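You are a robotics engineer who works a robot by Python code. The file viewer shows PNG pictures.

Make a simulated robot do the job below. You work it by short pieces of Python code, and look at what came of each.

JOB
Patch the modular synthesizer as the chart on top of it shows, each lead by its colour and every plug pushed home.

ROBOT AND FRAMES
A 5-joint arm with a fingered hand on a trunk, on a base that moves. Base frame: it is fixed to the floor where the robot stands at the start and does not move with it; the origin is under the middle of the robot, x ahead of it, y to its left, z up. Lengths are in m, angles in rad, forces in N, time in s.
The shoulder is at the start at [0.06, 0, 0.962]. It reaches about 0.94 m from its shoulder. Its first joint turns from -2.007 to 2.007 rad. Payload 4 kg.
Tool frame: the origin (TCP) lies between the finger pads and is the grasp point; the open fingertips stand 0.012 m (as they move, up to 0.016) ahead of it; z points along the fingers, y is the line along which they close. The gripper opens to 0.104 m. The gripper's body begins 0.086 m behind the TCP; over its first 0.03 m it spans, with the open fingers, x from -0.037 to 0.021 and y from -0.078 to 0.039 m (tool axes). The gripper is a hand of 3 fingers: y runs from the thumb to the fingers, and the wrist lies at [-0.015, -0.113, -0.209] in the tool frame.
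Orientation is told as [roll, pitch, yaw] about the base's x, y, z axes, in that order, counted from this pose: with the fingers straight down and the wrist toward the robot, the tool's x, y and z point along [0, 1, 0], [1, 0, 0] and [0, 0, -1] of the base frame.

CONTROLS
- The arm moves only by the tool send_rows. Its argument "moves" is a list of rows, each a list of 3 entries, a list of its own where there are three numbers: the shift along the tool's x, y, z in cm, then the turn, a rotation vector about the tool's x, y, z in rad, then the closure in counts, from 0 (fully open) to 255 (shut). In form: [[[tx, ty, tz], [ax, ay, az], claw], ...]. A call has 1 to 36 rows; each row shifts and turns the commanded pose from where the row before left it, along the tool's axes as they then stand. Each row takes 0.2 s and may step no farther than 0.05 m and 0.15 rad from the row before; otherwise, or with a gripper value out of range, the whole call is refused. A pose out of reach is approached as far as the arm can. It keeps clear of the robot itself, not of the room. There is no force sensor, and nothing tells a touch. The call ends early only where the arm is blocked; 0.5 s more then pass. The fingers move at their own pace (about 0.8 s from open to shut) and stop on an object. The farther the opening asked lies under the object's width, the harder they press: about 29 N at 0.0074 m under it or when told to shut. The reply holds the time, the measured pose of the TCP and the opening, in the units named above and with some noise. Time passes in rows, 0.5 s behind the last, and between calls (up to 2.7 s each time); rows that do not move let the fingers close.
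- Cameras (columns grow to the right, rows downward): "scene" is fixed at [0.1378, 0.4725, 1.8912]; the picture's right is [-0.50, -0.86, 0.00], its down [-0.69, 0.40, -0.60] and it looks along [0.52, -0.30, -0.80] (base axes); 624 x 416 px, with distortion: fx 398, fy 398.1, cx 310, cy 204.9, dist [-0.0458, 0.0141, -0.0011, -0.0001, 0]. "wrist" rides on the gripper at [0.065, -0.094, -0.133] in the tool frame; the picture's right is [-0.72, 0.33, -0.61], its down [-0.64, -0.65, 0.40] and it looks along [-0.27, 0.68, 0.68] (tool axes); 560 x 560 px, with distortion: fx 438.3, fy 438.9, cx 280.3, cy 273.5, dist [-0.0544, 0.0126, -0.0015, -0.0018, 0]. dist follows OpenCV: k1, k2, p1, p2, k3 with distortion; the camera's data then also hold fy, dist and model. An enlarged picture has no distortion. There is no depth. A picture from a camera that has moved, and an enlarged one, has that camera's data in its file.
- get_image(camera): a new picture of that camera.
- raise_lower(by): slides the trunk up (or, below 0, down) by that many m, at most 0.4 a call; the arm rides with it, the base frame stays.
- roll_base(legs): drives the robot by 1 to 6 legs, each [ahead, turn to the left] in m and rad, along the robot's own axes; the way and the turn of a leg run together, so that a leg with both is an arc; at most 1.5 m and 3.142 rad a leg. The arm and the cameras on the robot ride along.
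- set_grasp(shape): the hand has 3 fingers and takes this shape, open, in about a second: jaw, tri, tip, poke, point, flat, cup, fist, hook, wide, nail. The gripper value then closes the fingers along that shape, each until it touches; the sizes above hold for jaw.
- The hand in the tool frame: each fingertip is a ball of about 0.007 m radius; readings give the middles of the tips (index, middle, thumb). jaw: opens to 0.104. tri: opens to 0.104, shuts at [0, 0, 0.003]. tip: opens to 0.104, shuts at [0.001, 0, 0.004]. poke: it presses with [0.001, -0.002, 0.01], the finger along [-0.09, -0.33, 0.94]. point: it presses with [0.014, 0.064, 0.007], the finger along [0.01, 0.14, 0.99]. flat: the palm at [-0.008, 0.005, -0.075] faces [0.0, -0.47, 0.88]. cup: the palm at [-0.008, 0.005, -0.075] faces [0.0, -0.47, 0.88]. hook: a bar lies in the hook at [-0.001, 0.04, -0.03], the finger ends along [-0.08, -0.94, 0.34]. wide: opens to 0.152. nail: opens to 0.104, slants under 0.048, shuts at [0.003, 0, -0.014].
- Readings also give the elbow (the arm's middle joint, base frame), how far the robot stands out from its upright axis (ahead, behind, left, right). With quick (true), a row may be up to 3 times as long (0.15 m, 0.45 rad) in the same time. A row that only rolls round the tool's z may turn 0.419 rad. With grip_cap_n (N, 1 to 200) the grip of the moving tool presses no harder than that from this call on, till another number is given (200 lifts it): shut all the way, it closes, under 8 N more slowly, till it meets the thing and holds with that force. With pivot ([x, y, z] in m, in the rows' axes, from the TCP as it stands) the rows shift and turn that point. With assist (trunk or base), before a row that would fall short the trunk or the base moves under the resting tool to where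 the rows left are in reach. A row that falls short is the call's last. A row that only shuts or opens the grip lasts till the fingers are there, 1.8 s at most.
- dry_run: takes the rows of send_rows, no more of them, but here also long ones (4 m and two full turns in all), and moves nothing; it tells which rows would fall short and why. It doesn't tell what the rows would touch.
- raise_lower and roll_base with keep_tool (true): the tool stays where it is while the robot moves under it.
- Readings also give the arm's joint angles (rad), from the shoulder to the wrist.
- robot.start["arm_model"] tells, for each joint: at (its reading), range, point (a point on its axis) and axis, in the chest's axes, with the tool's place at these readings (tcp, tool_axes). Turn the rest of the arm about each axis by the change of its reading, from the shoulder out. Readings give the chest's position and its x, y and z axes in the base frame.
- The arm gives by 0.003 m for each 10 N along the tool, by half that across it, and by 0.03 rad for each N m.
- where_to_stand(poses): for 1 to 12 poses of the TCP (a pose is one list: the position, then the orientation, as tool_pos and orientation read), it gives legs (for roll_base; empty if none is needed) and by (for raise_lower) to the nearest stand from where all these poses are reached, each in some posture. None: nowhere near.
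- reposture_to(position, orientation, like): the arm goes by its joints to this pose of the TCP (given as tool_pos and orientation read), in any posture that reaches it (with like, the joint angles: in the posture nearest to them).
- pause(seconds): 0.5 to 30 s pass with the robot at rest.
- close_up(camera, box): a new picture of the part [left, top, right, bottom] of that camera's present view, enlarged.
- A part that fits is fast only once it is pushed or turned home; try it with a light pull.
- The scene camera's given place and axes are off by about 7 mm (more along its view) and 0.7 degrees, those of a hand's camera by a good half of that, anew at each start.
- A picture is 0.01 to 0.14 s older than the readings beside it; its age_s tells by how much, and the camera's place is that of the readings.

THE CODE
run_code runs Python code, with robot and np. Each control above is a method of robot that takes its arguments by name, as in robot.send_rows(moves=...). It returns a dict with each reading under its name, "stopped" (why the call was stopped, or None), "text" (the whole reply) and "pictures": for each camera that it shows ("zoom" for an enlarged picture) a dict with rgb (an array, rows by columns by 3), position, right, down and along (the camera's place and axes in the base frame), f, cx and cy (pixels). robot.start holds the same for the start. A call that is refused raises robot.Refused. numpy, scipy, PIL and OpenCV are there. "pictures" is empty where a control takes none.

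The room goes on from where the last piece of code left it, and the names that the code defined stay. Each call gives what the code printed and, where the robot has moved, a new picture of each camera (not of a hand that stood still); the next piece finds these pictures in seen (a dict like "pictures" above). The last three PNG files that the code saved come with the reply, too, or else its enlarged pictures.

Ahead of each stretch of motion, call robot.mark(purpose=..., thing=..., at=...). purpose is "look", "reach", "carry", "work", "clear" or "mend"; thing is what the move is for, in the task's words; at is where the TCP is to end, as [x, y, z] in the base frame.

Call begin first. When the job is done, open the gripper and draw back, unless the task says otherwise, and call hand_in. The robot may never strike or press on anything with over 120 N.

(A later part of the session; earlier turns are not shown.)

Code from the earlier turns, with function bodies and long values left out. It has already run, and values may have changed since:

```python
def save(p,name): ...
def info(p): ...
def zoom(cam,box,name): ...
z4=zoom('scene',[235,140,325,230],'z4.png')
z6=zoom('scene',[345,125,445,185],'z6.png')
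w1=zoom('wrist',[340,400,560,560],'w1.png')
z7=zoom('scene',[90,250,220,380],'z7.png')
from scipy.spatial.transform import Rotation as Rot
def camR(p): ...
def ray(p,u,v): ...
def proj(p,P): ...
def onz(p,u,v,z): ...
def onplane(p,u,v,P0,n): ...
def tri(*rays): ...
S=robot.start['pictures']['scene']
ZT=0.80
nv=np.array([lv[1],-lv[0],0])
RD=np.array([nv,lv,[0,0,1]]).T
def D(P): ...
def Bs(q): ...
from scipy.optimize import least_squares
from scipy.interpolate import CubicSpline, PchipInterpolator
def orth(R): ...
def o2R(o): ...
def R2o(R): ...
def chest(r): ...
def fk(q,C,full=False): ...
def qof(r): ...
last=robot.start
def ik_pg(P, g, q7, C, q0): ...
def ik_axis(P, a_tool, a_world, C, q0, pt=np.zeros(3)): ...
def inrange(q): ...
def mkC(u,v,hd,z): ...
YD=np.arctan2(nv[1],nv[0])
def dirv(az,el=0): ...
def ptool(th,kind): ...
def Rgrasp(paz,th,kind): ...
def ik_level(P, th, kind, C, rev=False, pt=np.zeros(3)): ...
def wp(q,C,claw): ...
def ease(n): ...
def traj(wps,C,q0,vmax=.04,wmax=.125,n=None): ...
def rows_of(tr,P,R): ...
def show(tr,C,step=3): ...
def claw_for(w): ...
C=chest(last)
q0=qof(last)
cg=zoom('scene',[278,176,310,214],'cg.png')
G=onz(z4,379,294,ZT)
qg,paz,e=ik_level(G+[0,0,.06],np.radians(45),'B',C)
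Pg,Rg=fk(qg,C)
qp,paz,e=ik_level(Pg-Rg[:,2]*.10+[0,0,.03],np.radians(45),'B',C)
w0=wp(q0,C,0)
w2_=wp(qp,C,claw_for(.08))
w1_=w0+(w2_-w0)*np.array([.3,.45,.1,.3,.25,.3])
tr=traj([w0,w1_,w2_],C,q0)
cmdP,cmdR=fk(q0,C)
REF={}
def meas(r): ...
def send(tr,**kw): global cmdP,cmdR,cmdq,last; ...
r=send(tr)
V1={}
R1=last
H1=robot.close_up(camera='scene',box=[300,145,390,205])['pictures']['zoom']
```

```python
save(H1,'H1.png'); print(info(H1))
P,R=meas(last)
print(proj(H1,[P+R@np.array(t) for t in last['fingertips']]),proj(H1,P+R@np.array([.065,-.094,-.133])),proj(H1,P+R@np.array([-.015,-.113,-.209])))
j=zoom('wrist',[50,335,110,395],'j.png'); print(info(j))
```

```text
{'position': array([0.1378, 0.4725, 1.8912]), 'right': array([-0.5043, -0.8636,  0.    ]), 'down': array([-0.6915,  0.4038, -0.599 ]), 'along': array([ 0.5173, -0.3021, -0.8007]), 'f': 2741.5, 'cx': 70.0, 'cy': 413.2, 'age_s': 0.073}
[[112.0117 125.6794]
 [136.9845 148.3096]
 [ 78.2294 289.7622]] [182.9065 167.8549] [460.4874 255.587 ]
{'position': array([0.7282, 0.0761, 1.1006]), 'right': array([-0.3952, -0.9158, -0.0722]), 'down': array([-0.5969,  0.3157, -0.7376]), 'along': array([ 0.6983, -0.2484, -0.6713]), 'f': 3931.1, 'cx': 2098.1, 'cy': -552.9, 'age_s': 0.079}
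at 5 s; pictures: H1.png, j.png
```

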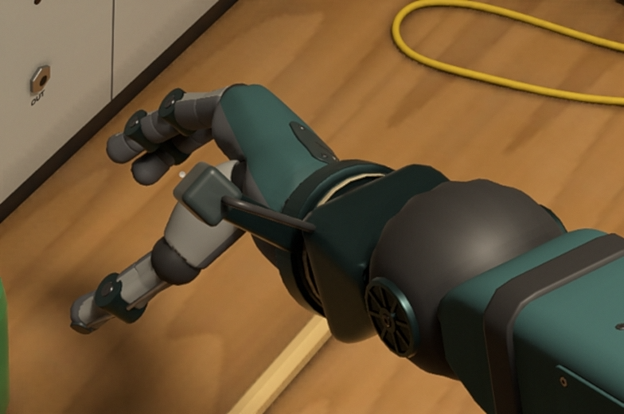

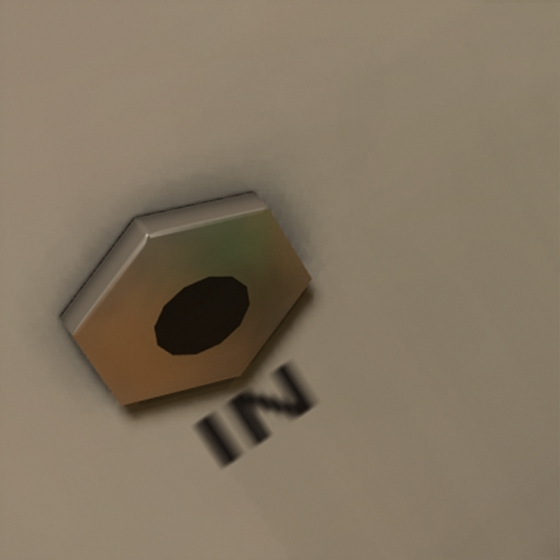

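```python
from scipy import ndimage as ndi
def blob(p,u,v,rad,frac=.45):
    g=np.asarray(p['rgb'],float).mean(2); g=ndi.gaussian_filter(g,.8)
    yy,xx=np.mgrid[:g.shape[0],:g.shape[1]]; m=(xx-u)**2+(yy-v)**2<rad**2
    lo=np.percentile(g[m],2); hi=np.percentile(g[m],65); b=(g<lo+frac*(hi-lo))&m
    L,n=ndi.label(b); cs=ndi.center_of_mass(b,L,range(1,n+1)); ar=ndi.sum(b,L,range(1,n+1))
    k=np.argmax([a_/(1+((c[1]-u)**2+(c[0]-v)**2)/(.3*rad)**2) for a_,c in zip(ar,cs)])
    return np.array([cs[k][1],cs[k][0]]),ar[k]
J0=dict(osc=[0.8925,0.2282,0.8781],fin=[0.9237,0.1469,0.8804],fcv=[0.9365,0.1134,0.9295],fout=[0.9494,0.0799,0.8788],wout=[0.9813,-0.0035,0.8801],oin=[1.0199,-0.1041,0.882])
OBS=[]  # (name,camera,picture,u,v,sigma_rad)
for n,rn in dict(osc='osc',fin='fin',fcv='fcv',fout='fcv',wout='wout',oin='oin').items():
    p=REF[rn]; uv=proj(p,np.array(J0[n])-nv*.002); c,ar=blob(p,*uv,p['f']*.0045/1.35); print(n,uv,c,ar); OBS.append((n,'s',p,*c,.0002))
for n,(p,u,v,rad) in dict(fin=(j,202,316,75),fcv=(V1['f'],195,107,30),fout=(V1['f'],461,203,24),wout=(V1['w'],178,328,20),oin=(V1['w'],501,114,14)).items():
    c,ar=blob(p,u,v,rad); print(n,c,ar); OBS.append((n,'w',p,*c,.0005))
OBS+=[('gtop','s',cg,311,118,.0004),('gtop','w',V1['g'],189,158,.0015)]
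OBS+=[('btn','s',z7,451,68,.002),('btn','w',w1,183,400,.003),('post','s',z7,417,25,.0015),('post','w',w1,328,371,.002),('screw','s',z7,505,38,.0015),('screw','w',w1,161,511,.002)]
P,R=meas(R1); KN={'idx1':P+R@np.array([.0064,.047,.0036]),'mid1':P+R@np.array([-.0105,.047,.0036])}
OBS+=[('idx1','s',H1,122,149,.001),('mid1','s',H1,146,171,.001),('idx1','w',V1['w'],281,431,.003),('mid1','w',V1['w'],379,521,.003)]
def corr(p,c):
    # camera-frame correction c=(dt,dr)
    q=dict(p); Rc=orth(camR(p)); R2=Rc@Rot.from_rotvec(c[3:]).as_matrix()
    q['position']=np.array(p['position'])+Rc@c[:3]; q['right'],q['down'],q['along']=R2.T; return q
CS=np.zeros(6);CW=np.zeros(6);PTS={}
def key(p): return tuple(np.round(p['position'],4))
def ba(extra=None,verbose=True):
    global CS,CW,PTS,VW
    names=sorted({o[0] for o in OBS}); views=sorted({key(o[2]) for o in OBS if o[1]=='w'})
    x0=[CS,CW]
    for n in names:
        rs=[ray(corr(o[2],CS if o[1]=='s' else CW),o[3],o[4]) for o in OBS if o[0]==n]
        x0.append(KN[n] if n in KN else PTS[n] if n in PTS else tri(*rs)[0] if len(rs)>1 else np.array(J0[n]))
    x0=np.concatenate(x0+[np.zeros(6*len(views))]); N=12+3*len(names)
    loc=[]
    for o in OBS:
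        d=orth(camR(o[2])).T@ray(o[2],o[3],o[4])[1]; loc.append((orth(camR(o[2])),d[:2]/d[2]))
    def f(x):
        pts=dict(zip(names,x[12:N].reshape(-1,3))); vw=dict(zip(views,x[N:].reshape(-1,6)))
        res=[x[:3]/[.005,.005,.009],x[3:6]/.009,x[6:9]/.003,x[9:12]/.005,(x[N:].reshape(-1,6)/[.0005,.0005,.0005,.0015,.0015,.0015]).ravel()]
        for o,(Rc,m) in zip(OBS,loc):
            c=x[:6] if o[1]=='s' else x[6:12]+vw[key(o[2])]
            q=Rot.from_rotvec(c[3:]).as_matrix().T@(Rc.T@(pts[o[0]]-o[2]['position'])-c[:3])
            res.append((q[:2]/q[2]-m)/o[5])
        for n in names:
            if n in KN: res.append((pts[n]-KN[n])/.0007)
        js=[n for n in J0 if n in pts]
        a_=pts['oin']-pts['fin']; nn=np.array([-a_[1],a_[0],0]); nn/=np.linalg.norm(nn)
        res.append(np.array([(pts[n]-pts['fin'])@nn/.0003 for n in js]))
        if extra: res.append(extra(pts))
        return np.concatenate(res)
    s=least_squares(f,x0,loss='soft_l1',f_scale=2.); x=s.x; CS,CW=x[:6],x[6:12]; PTS=dict(zip(names,x[12:N].reshape(-1,3))); VW=dict(zip(views,x[N:].reshape(-1,6)))
    cov=np.linalg.inv(s.jac.T@s.jac); sd=np.sqrt(np.diag(cov))
    if verbose:
        print('cost',s.cost,'CS',CS,'CW',CW,'sdW',sd[6:12])
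        rr=s.fun[12+6*len(views):][:2*len(OBS)].reshape(-1,2)
        print('big',[(o[0],o[1],r_.round(1)) for o,r_ in zip(OBS,rr) if np.abs(r_).max()>2])
        for i,n in enumerate(names): print(n,D(PTS[n]),(1000*sd[12+3*i:15+3*i]).round(1))
        a_=PTS['oin']-PTS['osc']; print('panel yaw',np.arctan2(a_[0],-a_[1]),YD)
ba()
```

```text
osc [350.6724 235.7498] [347.4078 236.0615] 309.0
fin [351.121  209.2734] [349.2432 213.7804] 296.0
fcv [280.8359 188.9506] [278.8459 188.9726] 292.0
fout [398.4341 247.8809] [395.1603 246.8397] 262.0
wout [317.4528 200.3056] [313.4053 201.4242] 264.0
oin [313.6138 211.106 ] [311.432 213.8  ] 250.0
fin [201.8944 315.099 ] 5331.0
fcv [194.3756 107.3034] 1025.0
fout [461.3835 203.0315] 571.0
wout [177.6373 327.3446] 386.0
oin [501.4057 114.1434] 244.0
cost 3.630354640518549 CS [ 0.0015 -0.0021  0.0028  0.0064 -0.0043 -0.004 ] CW [-0.0023  0.0019  0.0012  0.0031  0.0023 -0.0005] sdW [0.0011 0.0011 0.0028 0.0034 0.004  0.0044]
big []
btn [-0.02    0.2197  0.052 ] [ 9.5  2.7 10.8]
fcv [ 0.0056 -0.1861  0.1373] [2.9 1.  2.8]
fin [ 0.005  -0.1499  0.0877] [2.9 1.  3.1]
fout [ 0.0062 -0.2218  0.0875] [3.  1.2 3.1]
gtop [-0.0556 -0.1733  0.0983] [2.8 1.  3.3]
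idx1 [-0.0949 -0.2447  0.163 ] [0.6 0.6 0.6]
mid1 [-0.1059 -0.2501  0.1508] [0.6 0.6 0.6]
oin [ 0.0093 -0.4214  0.0866] [3.9 2.3 3.4]
osc [ 0.0037 -0.0622  0.0881] [3.  1.1 3.4]
post [-0.0322  0.234   0.1667] [7.3 2.3 7.2]
screw [-0.003   0.1491 -0.007 ] [ 9.8  2.5 11.8]
wout [ 0.0076 -0.3116  0.0871] [3.2 1.5 3.1]
panel yaw 0.3818221790125306 0.3660400389023329
at 5 s; pictures: none, as the robot has not moved
```

```python
G0=PTS['gtop'].copy()
C=chest(last)
qg,paz,e=ik_level(G0-[0,0,.032],np.radians(45),'B',C,pt=ptool(np.radians(45),'B')*.001); print(qg,np.degrees(paz),e)
tr=traj([wp(cmdq,C,claw_for(.08)),wp(qg,C,claw_for(.072))],C,cmdq,vmax=.022)
tr.append((tr[-1][0],tr[-1][1],255,tr[-1][3]))
print(len(tr))
r=send(tr,grip_cap_n=15); print(r['fingertips'])
V2={'full':None}
```

```text
[-0.078   0.9602  1.0653  0.1453  1.0289] 30.325119470073655 7.507784725749986e-12
8
stopped None t 9.3 tcp [-0.0576 -0.1739  0.0654] err mm [-1.1 -0.2 -0.9] rot [ 0.002 -0.002  0.004] open 0.036
[[0.0059, 0.0227, 0.0039], [-0.0111, 0.0239, 0.0039], [-0.0002, -0.029, 0.0029]]
at 9 s; pictures: scene, wrist
```

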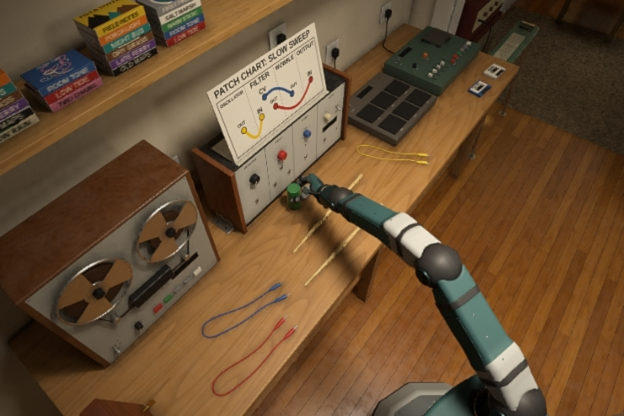

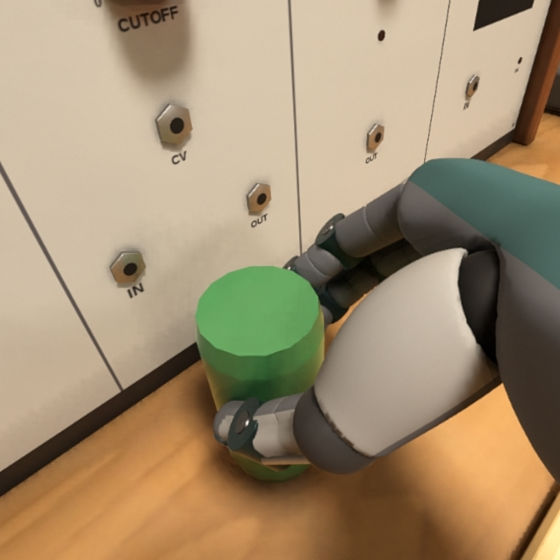

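```python
def wz(P,half=45,name=None,ref=None):
    ref=ref or seen['wrist']; u,v=proj(corr(ref,CW),P); u=float(np.clip(u,half,560-half));v=float(np.clip(v,half,560-half))
    p=robot.close_up(camera='wrist',box=[u-half,v-half,u+half,v+half])['pictures']['zoom']
    if name: save(p,name)
    return p
def sz(P,half=14,name=None):
    u,v=proj(corr(S,CS),P); p=robot.close_up(camera='scene',box=[u-half*1.5,v-half,u+half*1.5,v+half])['pictures']['zoom']
    if name: save(p,name)
    return p
def addjacks(names):
    for n in names:
        p=wz(PTS[n]); pc=corr(p,CW); uv=proj(pc,PTS[n]); dist=np.linalg.norm(PTS[n]-p['position'])
        c,ar=blob(p,*uv,p['f']*.0052/dist); print(n,uv.round(1),c.round(1),'dia mm',round(2*np.sqrt(ar/np.pi)/p['f']*dist*1000,2)); OBS.append((n,'w',p,*c,.0005))
addjacks(['fin','fcv','fout','wout','oin'])
ba()
g2=zoom('wrist',[170,240,370,490],'g2.png'); g3=sz(G0-[0,0,.03],20,'g3.png')
print(proj(corr(g2,CW),G0),proj(corr(g3,CS),G0))
```

```text
fin [281.5 279.3] [286.7 277.4] dia mm 5.95
fcv [282.1 281.8] [287.1 284.6] dia mm 6.36
fout [279.7 280.7] [279.7 281.5] dia mm 5.2
wout [277.6 282. ] [274.3 284.1] dia mm 5.01
oin [276.4 282.9] [270.9 285.1] dia mm 5.12
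cost 4.456730041391392 CS [ 0.0012 -0.001   0.0007  0.0073 -0.0041 -0.0038] CW [-0.0026  0.0022  0.0019  0.004   0.0039 -0.0004] sdW [0.0009 0.001  0.0027 0.0031 0.0035 0.0039]
big []
btn [-0.0205  0.2206  0.0533] [ 9.   2.4 10.1]
fcv [ 0.0067 -0.187   0.1362] [2.5 1.  2.4]
fin [ 0.0062 -0.1507  0.0864] [2.5 1.  2.6]
fout [ 0.0073 -0.2227  0.0861] [2.5 1.1 2.6]
gtop [-0.0547 -0.174   0.0971] [2.5 1.  2.9]
idx1 [-0.0949 -0.2448  0.163 ] [0.6 0.6 0.6]
mid1 [-0.1059 -0.2501  0.1509] [0.6 0.6 0.6]
oin [ 0.0105 -0.4231  0.0854] [2.9 1.8 2.8]
osc [ 0.0048 -0.0627  0.0867] [2.6 1.  2.8]
post [-0.0324  0.2347  0.1675] [6.8 2.  6.7]
screw [-0.0035  0.1502 -0.0056] [ 9.1  2.1 10.8]
wout [ 0.0088 -0.3129  0.0858] [2.6 1.4 2.6]
panel yaw 0.38169906743275417 0.3660400389023329
[261.4506 125.8465] [309.295  146.7566]
at 9 s; pictures: g2.png, g3.png
```

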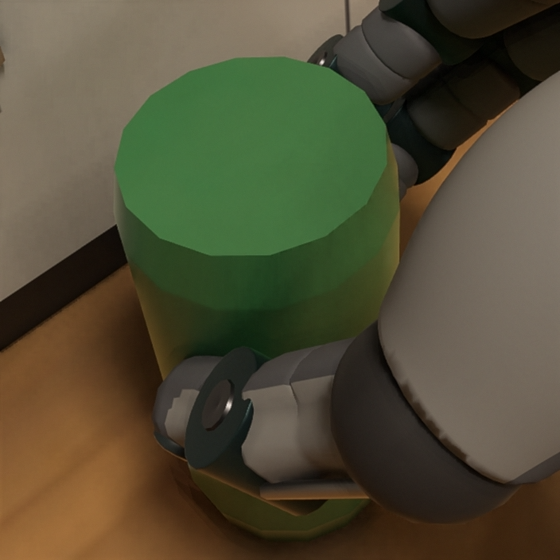

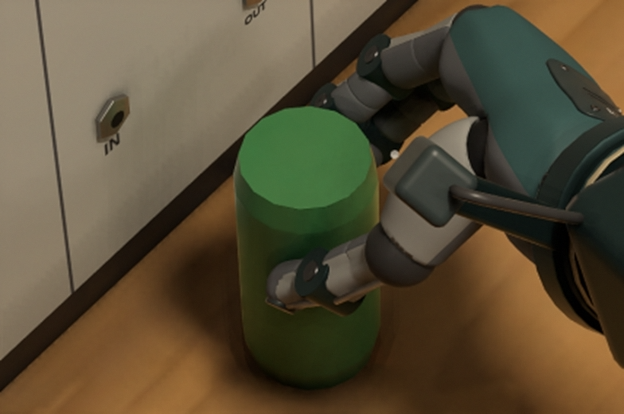

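```python
C=chest(last)
wa=wp(cmdq,C,255); zg=wa[2]
PK=Bs([-.30,-.435,0]); 
def wat(w,P,claw=None):
    w=w.copy(); w[:3]=P
    if claw is not None: w[5]=claw
    return w
d0=D(wa[:3])
wps=[wa,wat(wa,Bs(d0+[-.012,-.004,.03])),wat(wa,Bs([-.17,-.29,d0[2]+.065])),wat(wa,Bs([-.293,-.428,d0[2]+.035])),wat(wa,Bs([-.30,-.435,d0[2]+.004]))]
tr=traj(wps,C,cmdq,vmax=.03)
tr+=traj([wps[-1],wat(wa,Bs([-.30,-.435,d0[2]-.0005]))],C,tr[-1][3],n=2)
print(len(tr)); show(tr,C,4)
robot.mark(purpose='carry',thing='green cylinder, set aside out of the way of the jacks',at=[float(x) for x in tr[-1][0]])
r=send(tr)
g3=sz(cmdP,22,'g3.png'); g2=zoom('wrist',[170,240,370,490],'g2.png')
```

```text
19
tcp [-0.0772 -0.1838  0.1035] wrist [-0.271  -0.1623  0.2408] cam [-0.165  -0.1252  0.2436] q [-0.06  0.85  1.16  0.16  1.03] 255
tcp [-0.1514 -0.2683  0.13  ] wrist [-0.3405 -0.221   0.2673] cam [-0.2306 -0.1985  0.27  ] q [0.08 0.68 1.38 0.11 1.03] 255
tcp [-0.2291 -0.3567  0.126 ] wrist [-0.4087 -0.2809  0.2633] cam [-0.2966 -0.2756  0.266 ] q [0.23 0.6  1.53 0.04 1.03] 255
tcp [-0.2963 -0.4314  0.0923] wrist [-0.4639 -0.3316  0.2296] cam [-0.3521 -0.3417  0.2323] q [ 0.37  0.62  1.61 -0.06  1.03] 255
tcp [-0.3    -0.435   0.0657] wrist [-0.4669 -0.3341  0.203 ] cam [-0.3551 -0.345   0.2057] q [ 0.37  0.66  1.62 -0.11  1.03] 255
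stopped None t 13.4 tcp [-0.2982 -0.4345  0.0649] err mm [ 1.8  0.5 -0.8] rot [ 0.001  0.002 -0.001] open 0.0352
at 13 s; pictures: scene, wrist, g3.png, g2.png
```

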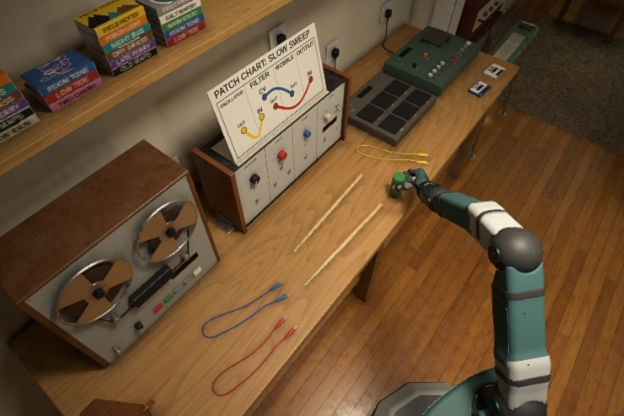

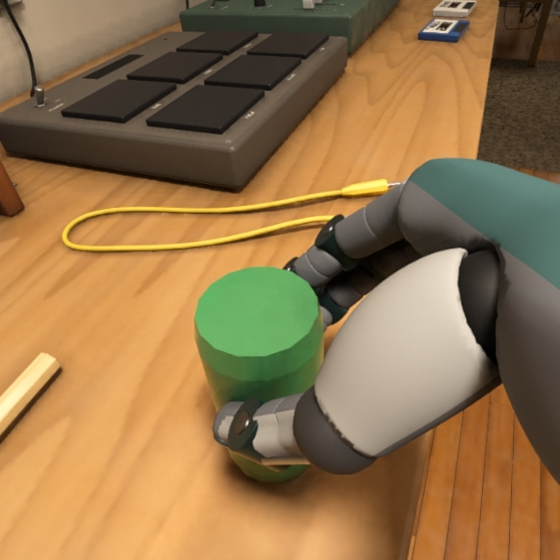

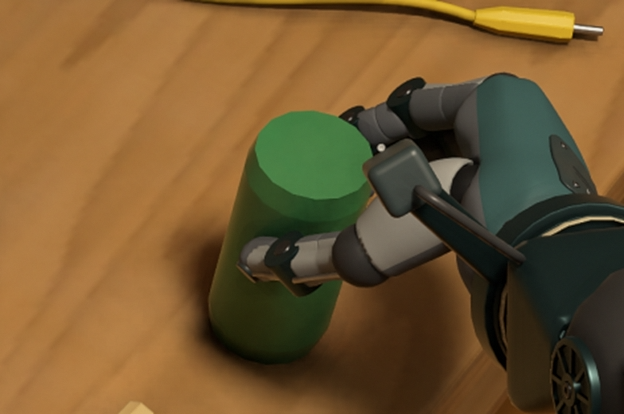

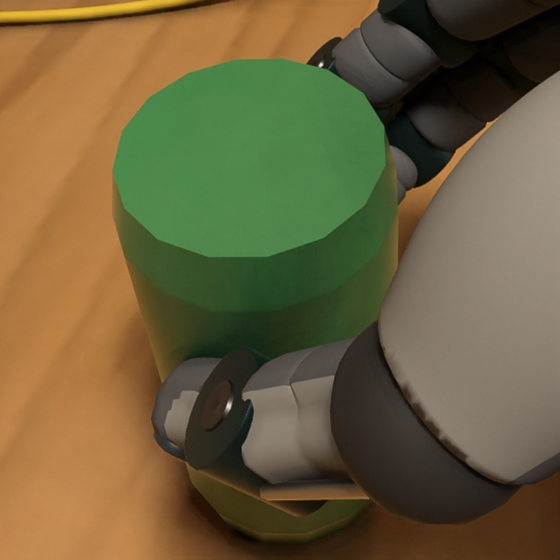

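```python
Sc=corr(S,CS)
print('stick butt/yellow by both cameras')
V3=zoom('wrist',[300,150,420,270],'v3.png'); V3b=zoom('wrist',[0,150,240,390],'v3b.png'); V3full=seen['wrist']
for uv in [(372,262),(366,285),(362,298)]:
    print('leg',D(onplane(Sc,*uv,Bs([-.36,0,0]),nv)))
ZT=0.805
for n,(p,u,v,dz) in dict(y1_front=(z6,513,209,.0055),y1_back=(z6,448,204,.0055),y2_front=(z6,511,257,.0055),y2_back=(z6,445,250,.0055),e1=(S,243,415,0),e2=(S,431,180,0),pad=(z6,310,160,0)).items(): print(n,D(onz(corr(p,CS),u,v,ZT+dz)))
Y2=Bs([-.305,-.62,.012])
for th in (35,40):
  for (u,v,hd) in [(-.75,-.45,-70),(-.73,-.45,-70),(-.72,-.47,-40)]:
    for z in (1.10,1.16,1.22):
        Cx=mkC(u,v,np.radians(hd),z); q,paz,e=ik_level(Y2,np.radians(th),'B',Cx,rev=True)
        qi,ei=ik_axis(PTS['fin']-nv*.02,ptool(np.radians(th),'B'),nv,Cx,np.array([-1.5,.8,1.,.5,1.]))
        print(th,(u,v,hd,z),q.round(2),round(np.degrees(paz)),round(e,4),inrange(q),'| ins',qi.round(2),round(ei,4),inrange(qi))
```

```text
stick butt/yellow by both cameras
leg [-0.36   -0.2187 -0.1163]
leg [-0.36   -0.2172 -0.2928]
leg [-0.36   -0.21   -0.3989]
y1_front [-0.2964 -0.6637  0.0105]
y1_back [-0.2635 -0.6425  0.0105]
y2_front [-0.315  -0.6275  0.0105]
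y2_back [-0.2814 -0.6077  0.0105]
e1 [-0.3792  0.4063  0.005 ]
e2 [-0.3654 -0.5672  0.005 ]
pad [-0.1758 -0.6275  0.005 ]
35 (-0.75, -0.45, -70, 1.1) [-1.04  1.18  1.16  1.66 -2.28] 223 0.0 True | ins [-1.67  1.9  -0.54  1.26  2.48] 0.0 False
35 (-0.75, -0.45, -70, 1.16) [-1.04  1.32  1.06  1.61 -2.28] 223 0.0 True | ins [-1.67  1.96 -0.5   1.14  2.48] 0.0 False
35 (-0.75, -0.45, -70, 1.22) [-1.04  1.49  0.91  1.6  -2.28] 223 0.0 True | ins [-1.67  1.37  0.83  0.4   2.48] 0.0 True
35 (-0.73, -0.45, -70, 1.1) [-1.04  1.13  1.27  1.6  -2.28] 222 0.0 True | ins [-1.68  1.97 -0.68  1.32  2.49] 0.0 False
35 (-0.73, -0.45, -70, 1.16) [-1.04  1.27  1.18  1.55 -2.28] 222 0.0 True | ins [-1.68  1.17  1.07  0.37  2.49] 0.0 True
35 (-0.73, -0.45, -70, 1.22) [-1.04  1.43  1.05  1.52 -2.28] 222 0.0 True | ins [-1.68  1.3   0.99  0.32  2.49] 0.0 True
35 (-0.72, -0.47, -40, 1.1) [-0.5   1.05  1.45  1.5  -2.28] 221 0.0 True | ins [-1.18  0.96  1.3   0.34  2.52] 0.0 True
35 (-0.72, -0.47, -40, 1.16) [-0.5   1.19  1.37  1.44 -2.28] 221 0.0 True | ins [-1.18  1.08  1.26  0.26  2.52] 0.0 True
35 (-0.72, -0.47, -40, 1.22) [-0.5   1.35  1.25  1.4  -2.28] 221 0.0 True | ins [-1.18  1.21  1.19  0.19  2.52] 0.0 True
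40 (-0.75, -0.45, -70, 1.1) [-1.05  1.24  1.08  1.74 -2.19] 219 0.0 True | ins [-1.67  1.96 -0.64  1.21  2.57] 0.0 False
40 (-0.75, -0.45, -70, 1.16) [-1.05  1.39  0.96  1.7  -2.19] 219 0.0 True | ins [-1.67  2.03 -0.59  1.09  2.57] 0.0 False
40 (-0.75, -0.45, -70, 1.22) [-1.05  1.57  0.78  1.71 -2.19] 219 0.0 True | ins [-1.67  1.35  0.93  0.26  2.57] 0.0 True
40 (-0.73, -0.45, -70, 1.1) [-1.04  1.18  1.2   1.67 -2.19] 219 0.0 True | ins [-1.69  1.03  1.19  0.31  2.59] 0.0 True
40 (-0.73, -0.45, -70, 1.16) [-1.04  1.33  1.1   1.63 -2.19] 219 0.0 True | ins [-1.69  1.15  1.15  0.23  2.59] 0.0 True
40 (-0.73, -0.45, -70, 1.22) [-1.04  1.5   0.94  1.62 -2.19] 219 0.0 True | ins [-1.69  1.29  1.06  0.18  2.59] 0.0 True
40 (-0.72, -0.47, -40, 1.1) [-0.5   1.1   1.39  1.57 -2.19] 218 0.0 True | ins [-1.19  0.95  1.37  0.21  2.62] 0.0 True
40 (-0.72, -0.47, -40, 1.16) [-0.5   1.24  1.3   1.51 -2.19] 218 0.0 True | ins [-1.19  1.07  1.33  0.12  2.62] 0.0 True
40 (-0.72, -0.47, -40, 1.22) [-0.5   1.4   1.16  1.49 -2.19] 218 0.0 True | ins [-1.19  1.2   1.25  0.06  2.62] 0.0 True
at 13 s; pictures: v3.png, v3b.png
```

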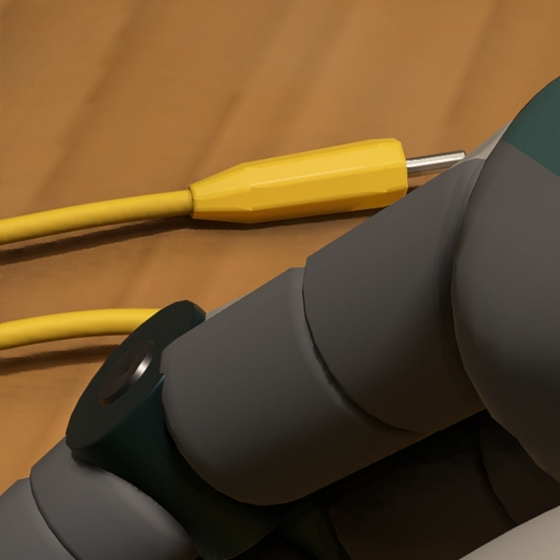

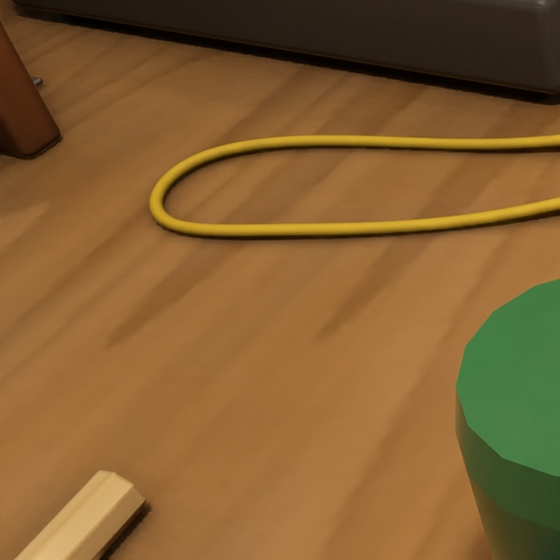

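```python
OBS+=[('y1f','s',z6,513,209,.0004),('y1f','w',V3,406,165,.001),('y1b','s',z6,448,204,.0004),('y1b','w',V3,191,202,.001)]
robot.mark(purpose='clear',thing='green cylinder, set aside',at=[float(x) for x in cmdP+[0,0,.17]])
tr=[(cmdP,cmdR,claw_for(w),cmdq) for w in (.04,.05,.085)]
r=send(tr)
GPARK=meas(last)
last=robot.raise_lower(by=.17); print(last['text'])
ba()
```

```text
stopped None t 15.2 tcp [-0.2983 -0.4344  0.0649] err mm [ 1.7  0.6 -0.8] rot [ 0.001  0.002 -0.001] open 0.0851
t: 17.9
tool_pos: [0.7479, -0.2293, 1.0351]
orientation: [0.787, 0.0, -1.126]
opening: 0.0851
shape: jaw
fingertips: [[0.0066, 0.0494, 0.0041], [-0.0111, 0.0489, 0.0043], [-0.0003, -0.0515, 0.0035]]
joint angles: [0.374, 0.665, 0.0, 1.62, 0.0, -0.115, 1.03]
elbow: [0.2784, -0.0839, 1.3762]
trunk travel left (down, up): [-0.645, 0.345]
robot x, y, heading: [-0.0014, -0.0009, -0.0]
stands out: [0.786, 0.286, 0.326, 0.326]
chest position: [-0.0003, 0.0005, 1.1329]
chest axes: [[1.0, 0.0, 0.0], [0.0, 1.0, -0.0001], [0.0, 0.0001, 1.0]]
cost 4.954519684070518 CS [ 0.0015 -0.001   0.0031  0.0074 -0.0041 -0.0062] CW [-0.0023  0.0022  0.0018  0.003   0.0034 -0.0019] sdW [0.0008 0.0009 0.0027 0.0029 0.0034 0.0036]
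big []
btn [-0.0234  0.2206  0.056 ] [8.4 2.1 9.6]
fcv [ 0.0062 -0.1867  0.1363] [2.4 1.  2.4]
fin [ 0.0056 -0.1505  0.0867] [2.4 0.9 2.6]
fout [ 0.0069 -0.2224  0.0864] [2.4 1.1 2.6]
gtop [-0.0552 -0.1738  0.0974] [2.4 1.  2.9]
idx1 [-0.0949 -0.2447  0.163 ] [0.6 0.6 0.6]
mid1 [-0.1059 -0.2501  0.1509] [0.6 0.6 0.6]
oin [ 0.0105 -0.4226  0.0856] [2.9 1.8 2.8]
osc [ 0.004  -0.0627  0.0869] [2.4 1.  2.8]
post [-0.0351  0.2348  0.1695] [6.3 1.7 6.3]
screw [-0.0064  0.1504 -0.0025] [ 8.4  1.9 10.2]
wout [ 0.0086 -0.3125  0.0859] [2.6 1.3 2.6]
y1b [-0.2625 -0.6421  0.0115] [5.1 6.1 5.5]
y1f [-0.2958 -0.6615  0.0134] [4.2 6.  4.9]
panel yaw 0.38420127787434927 0.3660400389023329
at 18 s; pictures: scene, wrist
```

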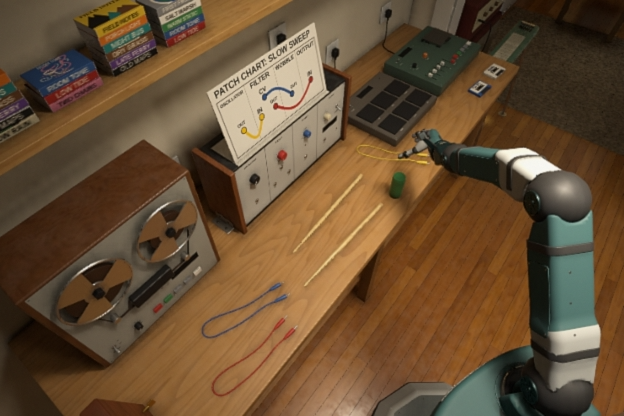

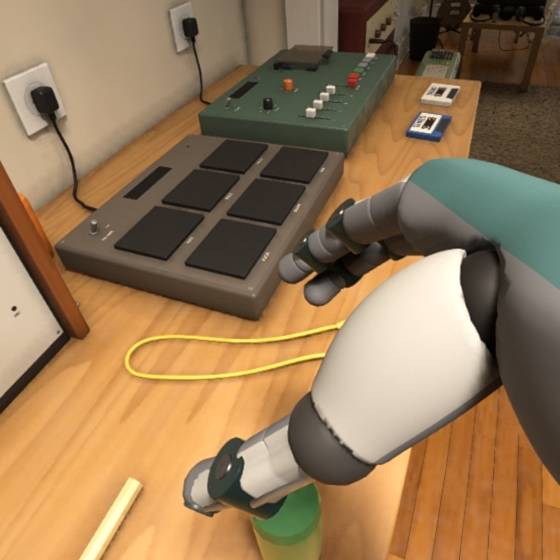

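```python
def resync(q=None):
    global C,cmdq,cmdP,cmdR
    C=chest(last); cmdq=qof(last) if q is None else q; cmdP,cmdR=fk(cmdq,C)
resync(cmdq); print(D(cmdP),D(last['tool_pos']))
def basepose(r):
    x,y,h=r['robot x, y, heading']; d=D([x,y,0]); return d[0],d[1],h-YD
TH=np.radians(37)
Y2=Bs([-.2985,-.6175,.0125])
u0,v0,h0=basepose(last)
for v in (-.34,-.36,-.38,-.40):
    hd=np.arctan2(v-v0,-.755-u0); Cx=mkC(-.755,v,hd,1.133); q,paz,e=ik_level(Y2,TH,'B',Cx,rev=True); print(v,np.degrees(hd),q.round(2),np.degrees(paz)-360,e)
w0=wp(cmdq,C,claw_for(.085)); w1_=np.r_[Bs([-.385,-.43,.225]),np.pi,.2,claw_for(.085)]
tr=traj([w0,w1_],C,cmdq); print(len(tr)); show(tr,C,4)
robot.mark(purpose='reach',thing='first plug of the yellow lead',at=[float(x) for x in Y2])
r=send(tr)
```

```text
[-0.3003 -0.4349  0.2369] [-0.2988 -0.4365  0.2351]
-0.34 -67.21688558229737 [-0.78  1.47  0.67  1.88 -2.24] -151.39988511571914 2.492083413587485e-10
-0.36 -68.23465714153345 [-0.83  1.43  0.76  1.83 -2.24] -149.09924952425578 2.5683433312188764e-08
-0.38 -69.16927472650225 [-0.89  1.39  0.83  1.8  -2.24] -146.7389453472784 3.470140044683504e-10
-0.4 -70.03008747427504 [-0.95  1.37  0.89  1.77 -2.24] -144.32236683442383 5.088984809966147e-12
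WARN 0.0016946833776316516 [0.4314 1.2779 0.2148 1.6489 0.2   ]
13
tcp [-0.3022 -0.4348  0.2367] wrist [-0.4663 -0.3359  0.3788] cam [-0.3544 -0.3458  0.3784] q [ 0.38  0.66  1.61 -0.08  1.01] 46
tcp [-0.3299 -0.4332  0.2328] wrist [-0.4452 -0.3713  0.4321] cam [-0.3408 -0.361   0.3922] q [0.4  0.69 1.39 0.43 0.74] 46
tcp [-0.3638 -0.4312  0.228 ] wrist [-0.4054 -0.4291  0.4628] cam [-0.3299 -0.3835  0.3933] q [0.42 0.9  0.92 1.08 0.41] 46
tcp [-0.3862 -0.4288  0.2247] wrist [-0.3797 -0.4667  0.4601] cam [-0.3289 -0.3978  0.3875] q [0.43 1.28 0.21 1.65 0.2 ] 46
stopped None t 21.0 tcp [-0.3862 -0.4276  0.2228] err mm [ 0.   1.2 -1.9] rot [ 0.    -0.002 -0.002] open 0.0851
at 21 s; pictures: scene, wrist
```

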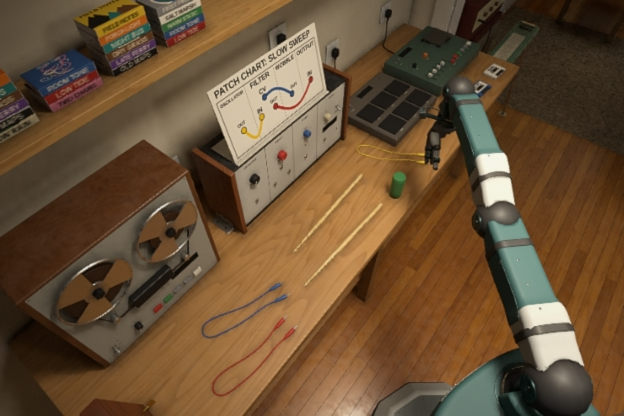

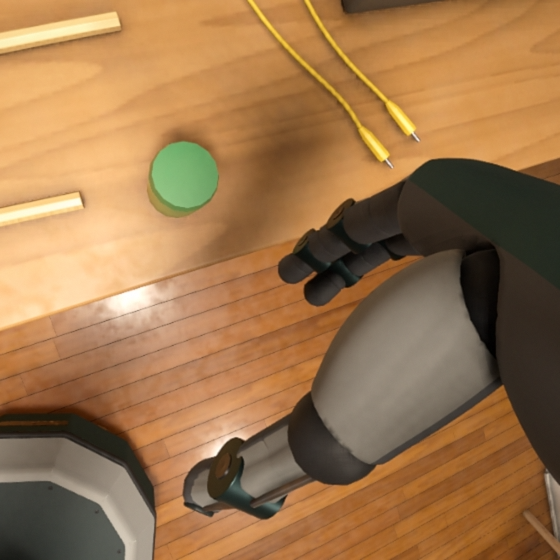

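```python
V4full=seen['wrist']
V4=zoom('wrist',[340,85,435,180],'v4.png')
V4g=robot.close_up(camera='wrist',box=[135,130,235,230])['pictures']['zoom']
b1=zoom('wrist',[0,380,180,560],'b1.png'); b2=zoom('scene',[360,330,600,416],'b2.png')
for z in (0,.15,.3,.45):
    print(z,[D(onz(V4full,u,v,z))[:2] for u,v in [(0,412),(70,413),(155,490),(155,555)]],[D(onz(S,u,v,z))[:2] for u,v in [(375,414),(385,400),(412,383),(450,384),(470,374),(520,348)]])
```

```text
0 [array([-0.6332,  0.0579]), array([-0.6947, -0.0907]), array([-0.9825, -0.2208]), array([-1.1667, -0.1618])] [array([-0.6536,  0.0353]), array([-0.6569, -0.0389]), array([-0.7138, -0.1741]), array([-0.8508, -0.2762]), array([-0.9029, -0.3718]), array([-1.0395, -0.6281])]
0.15 [array([-0.5947,  0.0002]), array([-0.6485, -0.1296]), array([-0.8999, -0.2432]), array([-1.0607, -0.1917])] [array([-0.6507,  0.0672]), array([-0.6538, -0.0011]), array([-0.7062, -0.1256]), array([-0.8323, -0.2196]), array([-0.8803, -0.3076]), array([-1.006 , -0.5436])]
0.3 [array([-0.5562, -0.0575]), array([-0.6022, -0.1685]), array([-0.8172, -0.2657]), array([-0.9548, -0.2216])] [array([-0.6478,  0.0991]), array([-0.6506,  0.0366]), array([-0.6985, -0.0771]), array([-0.8138, -0.163 ]), array([-0.8576, -0.2435]), array([-0.9725, -0.4591])]
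0.45 [array([-0.5178, -0.1152]), array([-0.556 , -0.2074]), array([-0.7345, -0.2881]), array([-0.8488, -0.2515])] [array([-0.6449,  0.1309]), array([-0.6475,  0.0744]), array([-0.6908, -0.0286]), array([-0.7953, -0.1065]), array([-0.835 , -0.1793]), array([-0.939 , -0.3746])]
at 21 s; pictures: v4.png, b1.png, b2.png
```

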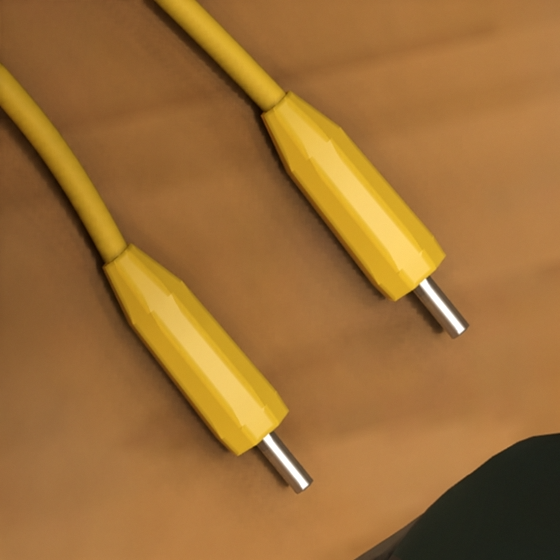

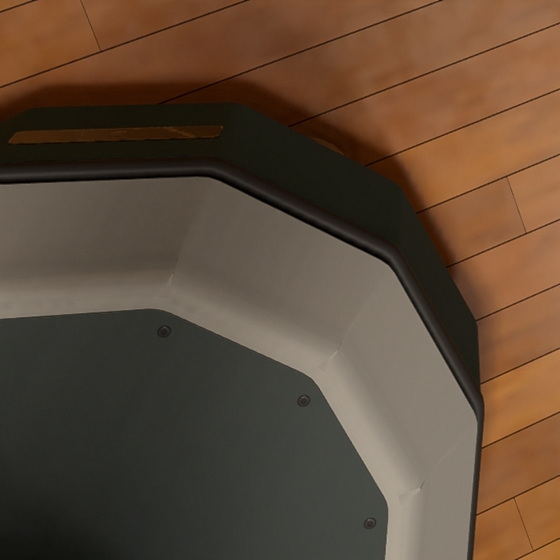

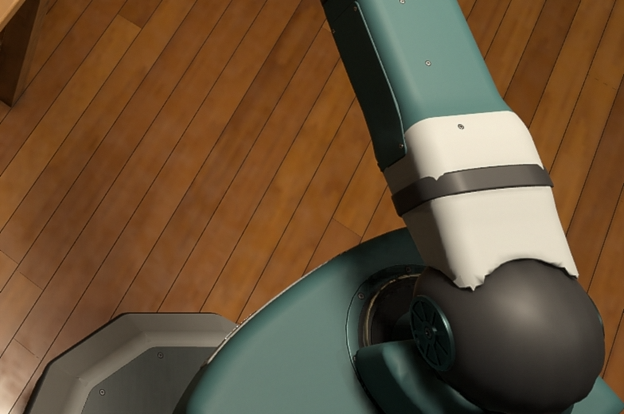

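```python
OBS+=[('y1f','w',V4,420,279,.0006),('y1b','w',V4,276,103,.0006),('y2f','w',V4,264,434,.0006),('y2b','w',V4,118,255,.0006),('y2f','s',z6,511,257,.0004),('y2b','s',z6,445,250,.0004),
      ('y1t','w',V4,461,332,.0006),('y1t','s',z6,532,212,.0004),('y2t','w',V4,304,487,.0006),('y2t','s',z6,530,261,.0004)]
ba()
d=D(PTS['y2t'])-D(PTS['y2b']); pazY=np.arctan2(d[1],d[0]); print(np.degrees(pazY))
d=D(PTS['y1t'])-D(PTS['y1b']); print(np.degrees(np.arctan2(d[1],d[0])))
Y2=PTS['y2f']-dirv(pazY)*.019; print(D(Y2))
u0,v0,h0=basepose(last)
for v in (-.32,-.34,-.36,-.38):
    hd=np.arctan2(v-v0,-.745-u0); Cx=mkC(-.745,v,hd,1.133); q,paz,e=ik_level(Y2,TH,'B',Cx,rev=True); print(v,np.degrees(hd),q.round(2),np.degrees(paz)-360,e)
```

```text
cost 7.0166918403592655 CS [ 0.001  -0.0003  0.0006  0.0079 -0.0034 -0.0089] CW [-0.0023  0.0023  0.0008  0.0042  0.0029 -0.0039] sdW [0.0008 0.0009 0.002  0.0024 0.0032 0.003 ]
big []
btn [-0.0268  0.2222  0.0596] [7.6 2.  8.9]
fcv [ 0.0058 -0.1862  0.1368] [1.9 0.9 1.8]
fin [ 0.0051 -0.15    0.087 ] [2.  0.9 2. ]
fout [ 0.0066 -0.222   0.0869] [2.  1.  1.9]
gtop [-0.0557 -0.1735  0.0979] [2.1 0.9 2.4]
idx1 [-0.0949 -0.2448  0.1631] [0.6 0.6 0.6]
mid1 [-0.1059 -0.2501  0.1509] [0.6 0.6 0.6]
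oin [ 0.0105 -0.4225  0.0864] [2.  1.6 1.9]
osc [ 0.0034 -0.0622  0.0871] [2.1 0.9 2.3]
post [-0.0379  0.2363  0.1721] [5.6 1.5 5.7]
screw [-0.01    0.1525  0.0016] [7.6 1.7 9.3]
wout [ 0.0084 -0.3122  0.0866] [1.9 1.2 1.9]
y1b [-0.2609 -0.6484  0.0079] [1.5 2.6 2.5]
y1f [-0.2946 -0.6663  0.0111] [1.3 2.8 2.5]
y1t [-0.3044 -0.6734  0.0091] [1.6 3.4 3.7]
y2b [-0.279  -0.6144  0.0067] [1.4 2.5 3.1]
y2f [-0.3128 -0.6324  0.0085] [1.2 2.7 3.2]
y2t [-0.3228 -0.639   0.0064] [1.2 2.8 3.1]
panel yaw 0.3858544864289925 0.3660400389023329
-150.6506772803205
-150.0425066201342
[-0.2962 -0.6231  0.0085]
-0.32 -64.8060795272232 [-0.68  1.51  0.6   1.91 -2.24] -154.7358316609632 2.5319774498225943e-13
-0.34 -65.96347891606834 [-0.73  1.45  0.72  1.85 -2.24] -152.48515551679563 4.907869807123631e-12
-0.36 -67.02475329354287 [-0.79  1.41  0.8   1.81 -2.24] -150.16869143821404 2.71293168805381e-09
-0.38 -68.00075499497302 [-0.85  1.38  0.87  1.77 -2.24] -147.7884293495903 2.5105184694663373e-11
at 21 s; pictures: none, as the robot has not moved
```

```python
def legs_to(u,v,back=False):
    u0,v0,h0=basepose(last); hd=np.arctan2(v-v0,u-u0)+(np.pi if back else 0); t=(hd-h0+np.pi)%(2*np.pi)-np.pi
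    return [[0,float(t)],[float(np.hypot(u-u0,v-v0))*(-1 if back else 1),0]]
lg=legs_to(-.745,-.358); print(lg)
last=robot.roll_base(legs=lg,keep_tool=True); print(last['text']); print(basepose(last),D(last['tool_pos']))
if not last['stopped']:
    last=robot.set_grasp(shape='tip'); print(last['text'])
```

```text
[[0, -0.8019801955607244], [0.4379888026073546, 0]]
t: 21.5
tool_pos: [0.6632, -0.2524, 1.0229]
orientation: [-0.001, 0.646, -0.629]
opening: 0.0851
shape: jaw
fingertips: [[0.0066, 0.0494, 0.0041], [-0.0111, 0.0489, 0.0043], [-0.0003, -0.0515, 0.0035]]
joint angles: [0.429, 1.342, 0.0, 0.086, 0.0, 1.712, 0.199]
elbow: [0.3653, -0.1405, 1.1706]
trunk travel left (down, up): [-0.643, 0.347]
robot x, y, heading: [-0.0014, -0.0009, -0.0]
stands out: [0.741, 0.286, 0.326, 0.336]
chest position: [0.0004, 0.0002, 1.1301]
chest axes: [[1.0, 0.0, -0.0001], [0.0, 1.0, 0.0], [0.0001, 0.0, 1.0]]
cut short: leg 1
(np.float64(-0.9166801304209284), np.float64(0.044939355273318125), np.float64(-0.3660400389023329)) [-0.3861 -0.4278  0.2229]
t: 22.4
tool_pos: [0.6632, -0.2524, 1.0229]
orientation: [-0.001, 0.646, -0.629]
opening: 0.0966
shape: tip
fingertips: [[0.0015, 0.0568, 0.0026], [-0.0094, -0.0043, -0.0453], [0.0004, -0.0602, 0.0005]]
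joint angles: [0.429, 1.342, 0.0, 0.086, 0.0, 1.712, 0.199]
elbow: [0.3653, -0.1405, 1.1706]
trunk travel left (down, up): [-0.643, 0.347]
robot x, y, heading: [-0.0014, -0.0009, -0.0]
stands out: [0.741, 0.286, 0.326, 0.336]
chest position: [0.0004, 0.0002, 1.1301]
chest axes: [[1.0, 0.0, -0.0001], [0.0, 1.0, 0.0], [0.0001, 0.0, 1.0]]
at 23 s; pictures: scene, wrist
```

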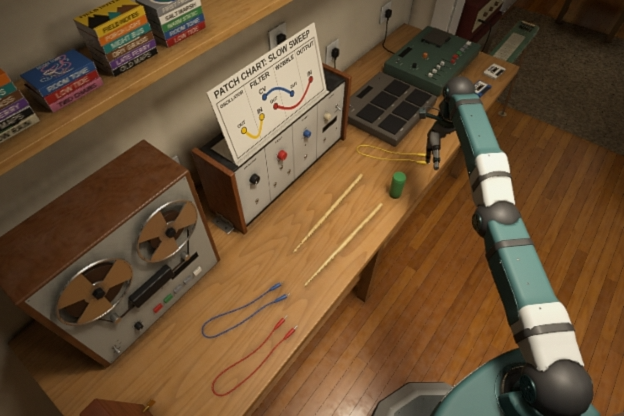

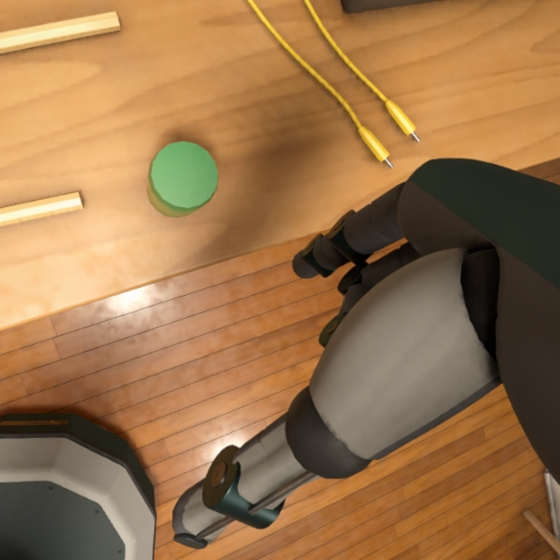

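```python
C=chest(last)
qa,e=ik_pg(Bs([-.405,-.405,.19]),np.pi,-.3,C,np.array([.4,.9,.9,1.3,0])); print(qa,e)
Pa,Ra=fk(qa,C)
u0,v0,h0=basepose(last); h1=h0+lg[0][1]
q=qa
for (s,h) in [(0,h0),(0,(h0+h1)/2),(0,h1),(.1,h1),(.2,h1),(.3,h1),(.438,h1)]:
    Cx=mkC(u0+s*np.cos(h1),v0+s*np.sin(h1),h,1.131)
    sol=least_squares(lambda x: np.r_[fk(x,Cx)[0]-Pa,.2*Rot.from_matrix(fk(x,Cx)[1].T@Ra).as_rotvec()],q); q=sol.x; print(s,q.round(2),np.linalg.norm(sol.fun).round(4),inrange(q))
cmdP,cmdR=meas(last); cmdq=np.array([.429,1.26,.25,np.pi-1.51,.199])
tr=traj([np.r_[cmdP,np.pi,.199,0],wp(qa,C,claw_for(.07))],C,cmdq); show(tr,C,1)
print(robot.dry_run(moves=rows_of(tr,cmdP,cmdR))['text'])
```

```text
[ 0.3977  1.0238  0.7906  1.3272 -0.3   ] 1.2252424824575323e-08
0 [ 0.4   1.03  0.78  1.33 -0.3 ] 0.0 True
0 [-0.04  1.01  0.82  1.31 -0.26] 0.0 True
0 [-0.48  1.04  0.76  1.34 -0.23] 0.0 True
0.1 [-0.56  0.71  1.36  1.07 -0.15] 0.0 True
0.2 [-0.66  0.49  1.74  0.91 -0.04] 0.0 True
0.3 [-0.81  0.31  2.02  0.81  0.11] 0.0 True
0.438 [-1.11  0.12  2.29  0.73  0.4 ] 0.0 True
tcp [-0.3878 -0.4257  0.22  ] wrist [-0.3795 -0.4633  0.4553] cam [-0.3321 -0.3919  0.3827] q [0.43 1.18 0.41 1.55 0.15] 7
tcp [-0.3914 -0.4215  0.2138] wrist [-0.3793 -0.458   0.4491] cam [-0.3393 -0.3822  0.3766] q [0.42 1.13 0.52 1.49 0.06] 23
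tcp [-0.3956 -0.4163  0.2064] wrist [-0.3793 -0.4512  0.4418] cam [-0.3486 -0.3712  0.3692] q [ 0.41  1.09  0.62  1.43 -0.05] 41
tcp [-0.3998 -0.4113  0.199 ] wrist [-0.3795 -0.4439  0.4344] cam [-0.3585 -0.3609  0.3618] q [ 0.41  1.06  0.7   1.38 -0.16] 60
tcp [-0.4033 -0.407   0.1929] wrist [-0.3799 -0.4375  0.4283] cam [-0.3672 -0.3528  0.3557] q [ 0.4   1.03  0.76  1.34 -0.26] 76
tcp [-0.405 -0.405  0.19 ] wrist [-0.3802 -0.4344  0.4254] cam [-0.3715 -0.3491  0.3528] q [ 0.4   1.02  0.79  1.33 -0.3 ] 83
would fall short: row 2, 3, 4, 5 (row 2: joint 3 at its end (1 is at the shoulder); short by 0.006 m and 0.052 rad; another posture of the arm reaches the last pose; with assist the robot looks for a place from which the rows are in reach)
fingertips at the last pose, as now bent (base frame): [[0.681, -0.241, 0.953], [0.662, -0.249, 1.03], [0.589, -0.233, 1.025]]
at 25 s; pictures: scene, wrist
```

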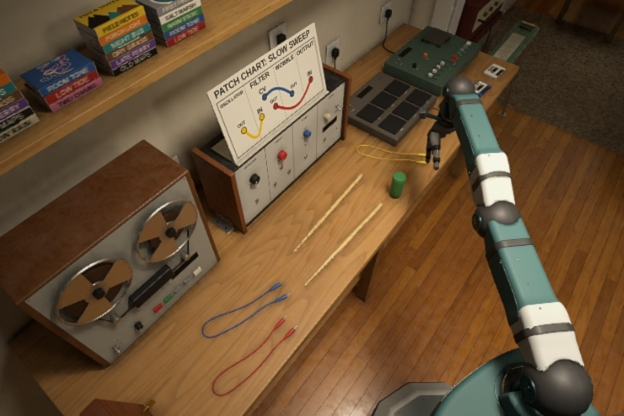

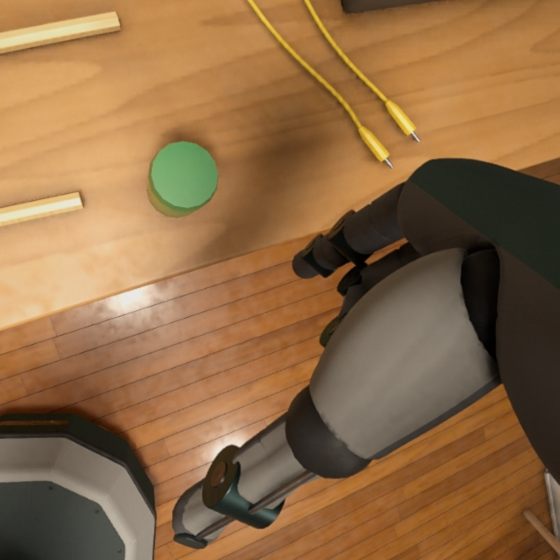

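```python
def q7j(q): return [float(q[0]),float(q[1]),0.,float(q[2]),0.,float(q[3]),float(q[4])]
last=robot.reposture_to(position=[float(x) for x in Pa],orientation=[float(x) for x in R2o(Ra)],like=q7j(qa)); print(last['text'])
if abs(qof(last)[2]-qa[2])<.2:
    lg=legs_to(-.745,-.358); print(lg)
    last=robot.roll_base(legs=lg,keep_tool=True); print(last['text']); print(basepose(last),D(last['tool_pos']))
```

```text
t: 28.4
tool_pos: [0.6382, -0.2374, 0.9891]
orientation: [0.002, 0.648, -0.096]
opening: 0.0962
shape: tip
fingertips: [[0.0015, 0.0568, 0.0026], [-0.0092, -0.0042, -0.047], [0.0004, -0.0602, 0.0005]]
joint angles: [0.396, 1.03, 0.0, 0.778, 0.0, 1.337, -0.3]
elbow: [0.3444, -0.116, 1.2711]
trunk travel left (down, up): [-0.643, 0.347]
robot x, y, heading: [-0.0014, -0.0009, -0.0]
stands out: [0.724, 0.286, 0.326, 0.326]
chest position: [0.0005, 0.0003, 1.13]
chest axes: [[1.0, 0.0, -0.0003], [0.0, 1.0, 0.0002], [0.0003, -0.0002, 1.0]]
[[0, -0.8019801955607244], [0.4379888026073546, 0]]
t: 44.5
tool_pos: [0.6427, -0.2462, 0.9892]
orientation: [-0.001, 0.649, -0.105]
opening: 0.0962
shape: tip
fingertips: [[0.0015, 0.0568, 0.0026], [-0.0092, -0.0042, -0.047], [0.0004, -0.0602, 0.0005]]
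joint angles: [-1.112, 0.113, 0.0, 2.286, 0.0, 0.742, 0.405]
elbow: [0.4217, -0.3465, 1.4615]
trunk travel left (down, up): [-0.642, 0.348]
robot x, y, heading: [0.308, -0.322, -0.817]
stands out: [0.286, 0.286, 0.367, 0.326]
chest position: [0.3083, -0.3228, 1.1286]
chest axes: [[0.6884, -0.7254, -0.0005], [0.7254, 0.6884, -0.0002], [0.0005, -0.0003, 1.0]]
(np.float64(-0.7427055701260318), np.float64(-0.3656290584779072), np.float64(-1.1830400389023328)) [-0.403  -0.4146  0.1892]
at 45 s; pictures: scene, wrist
```

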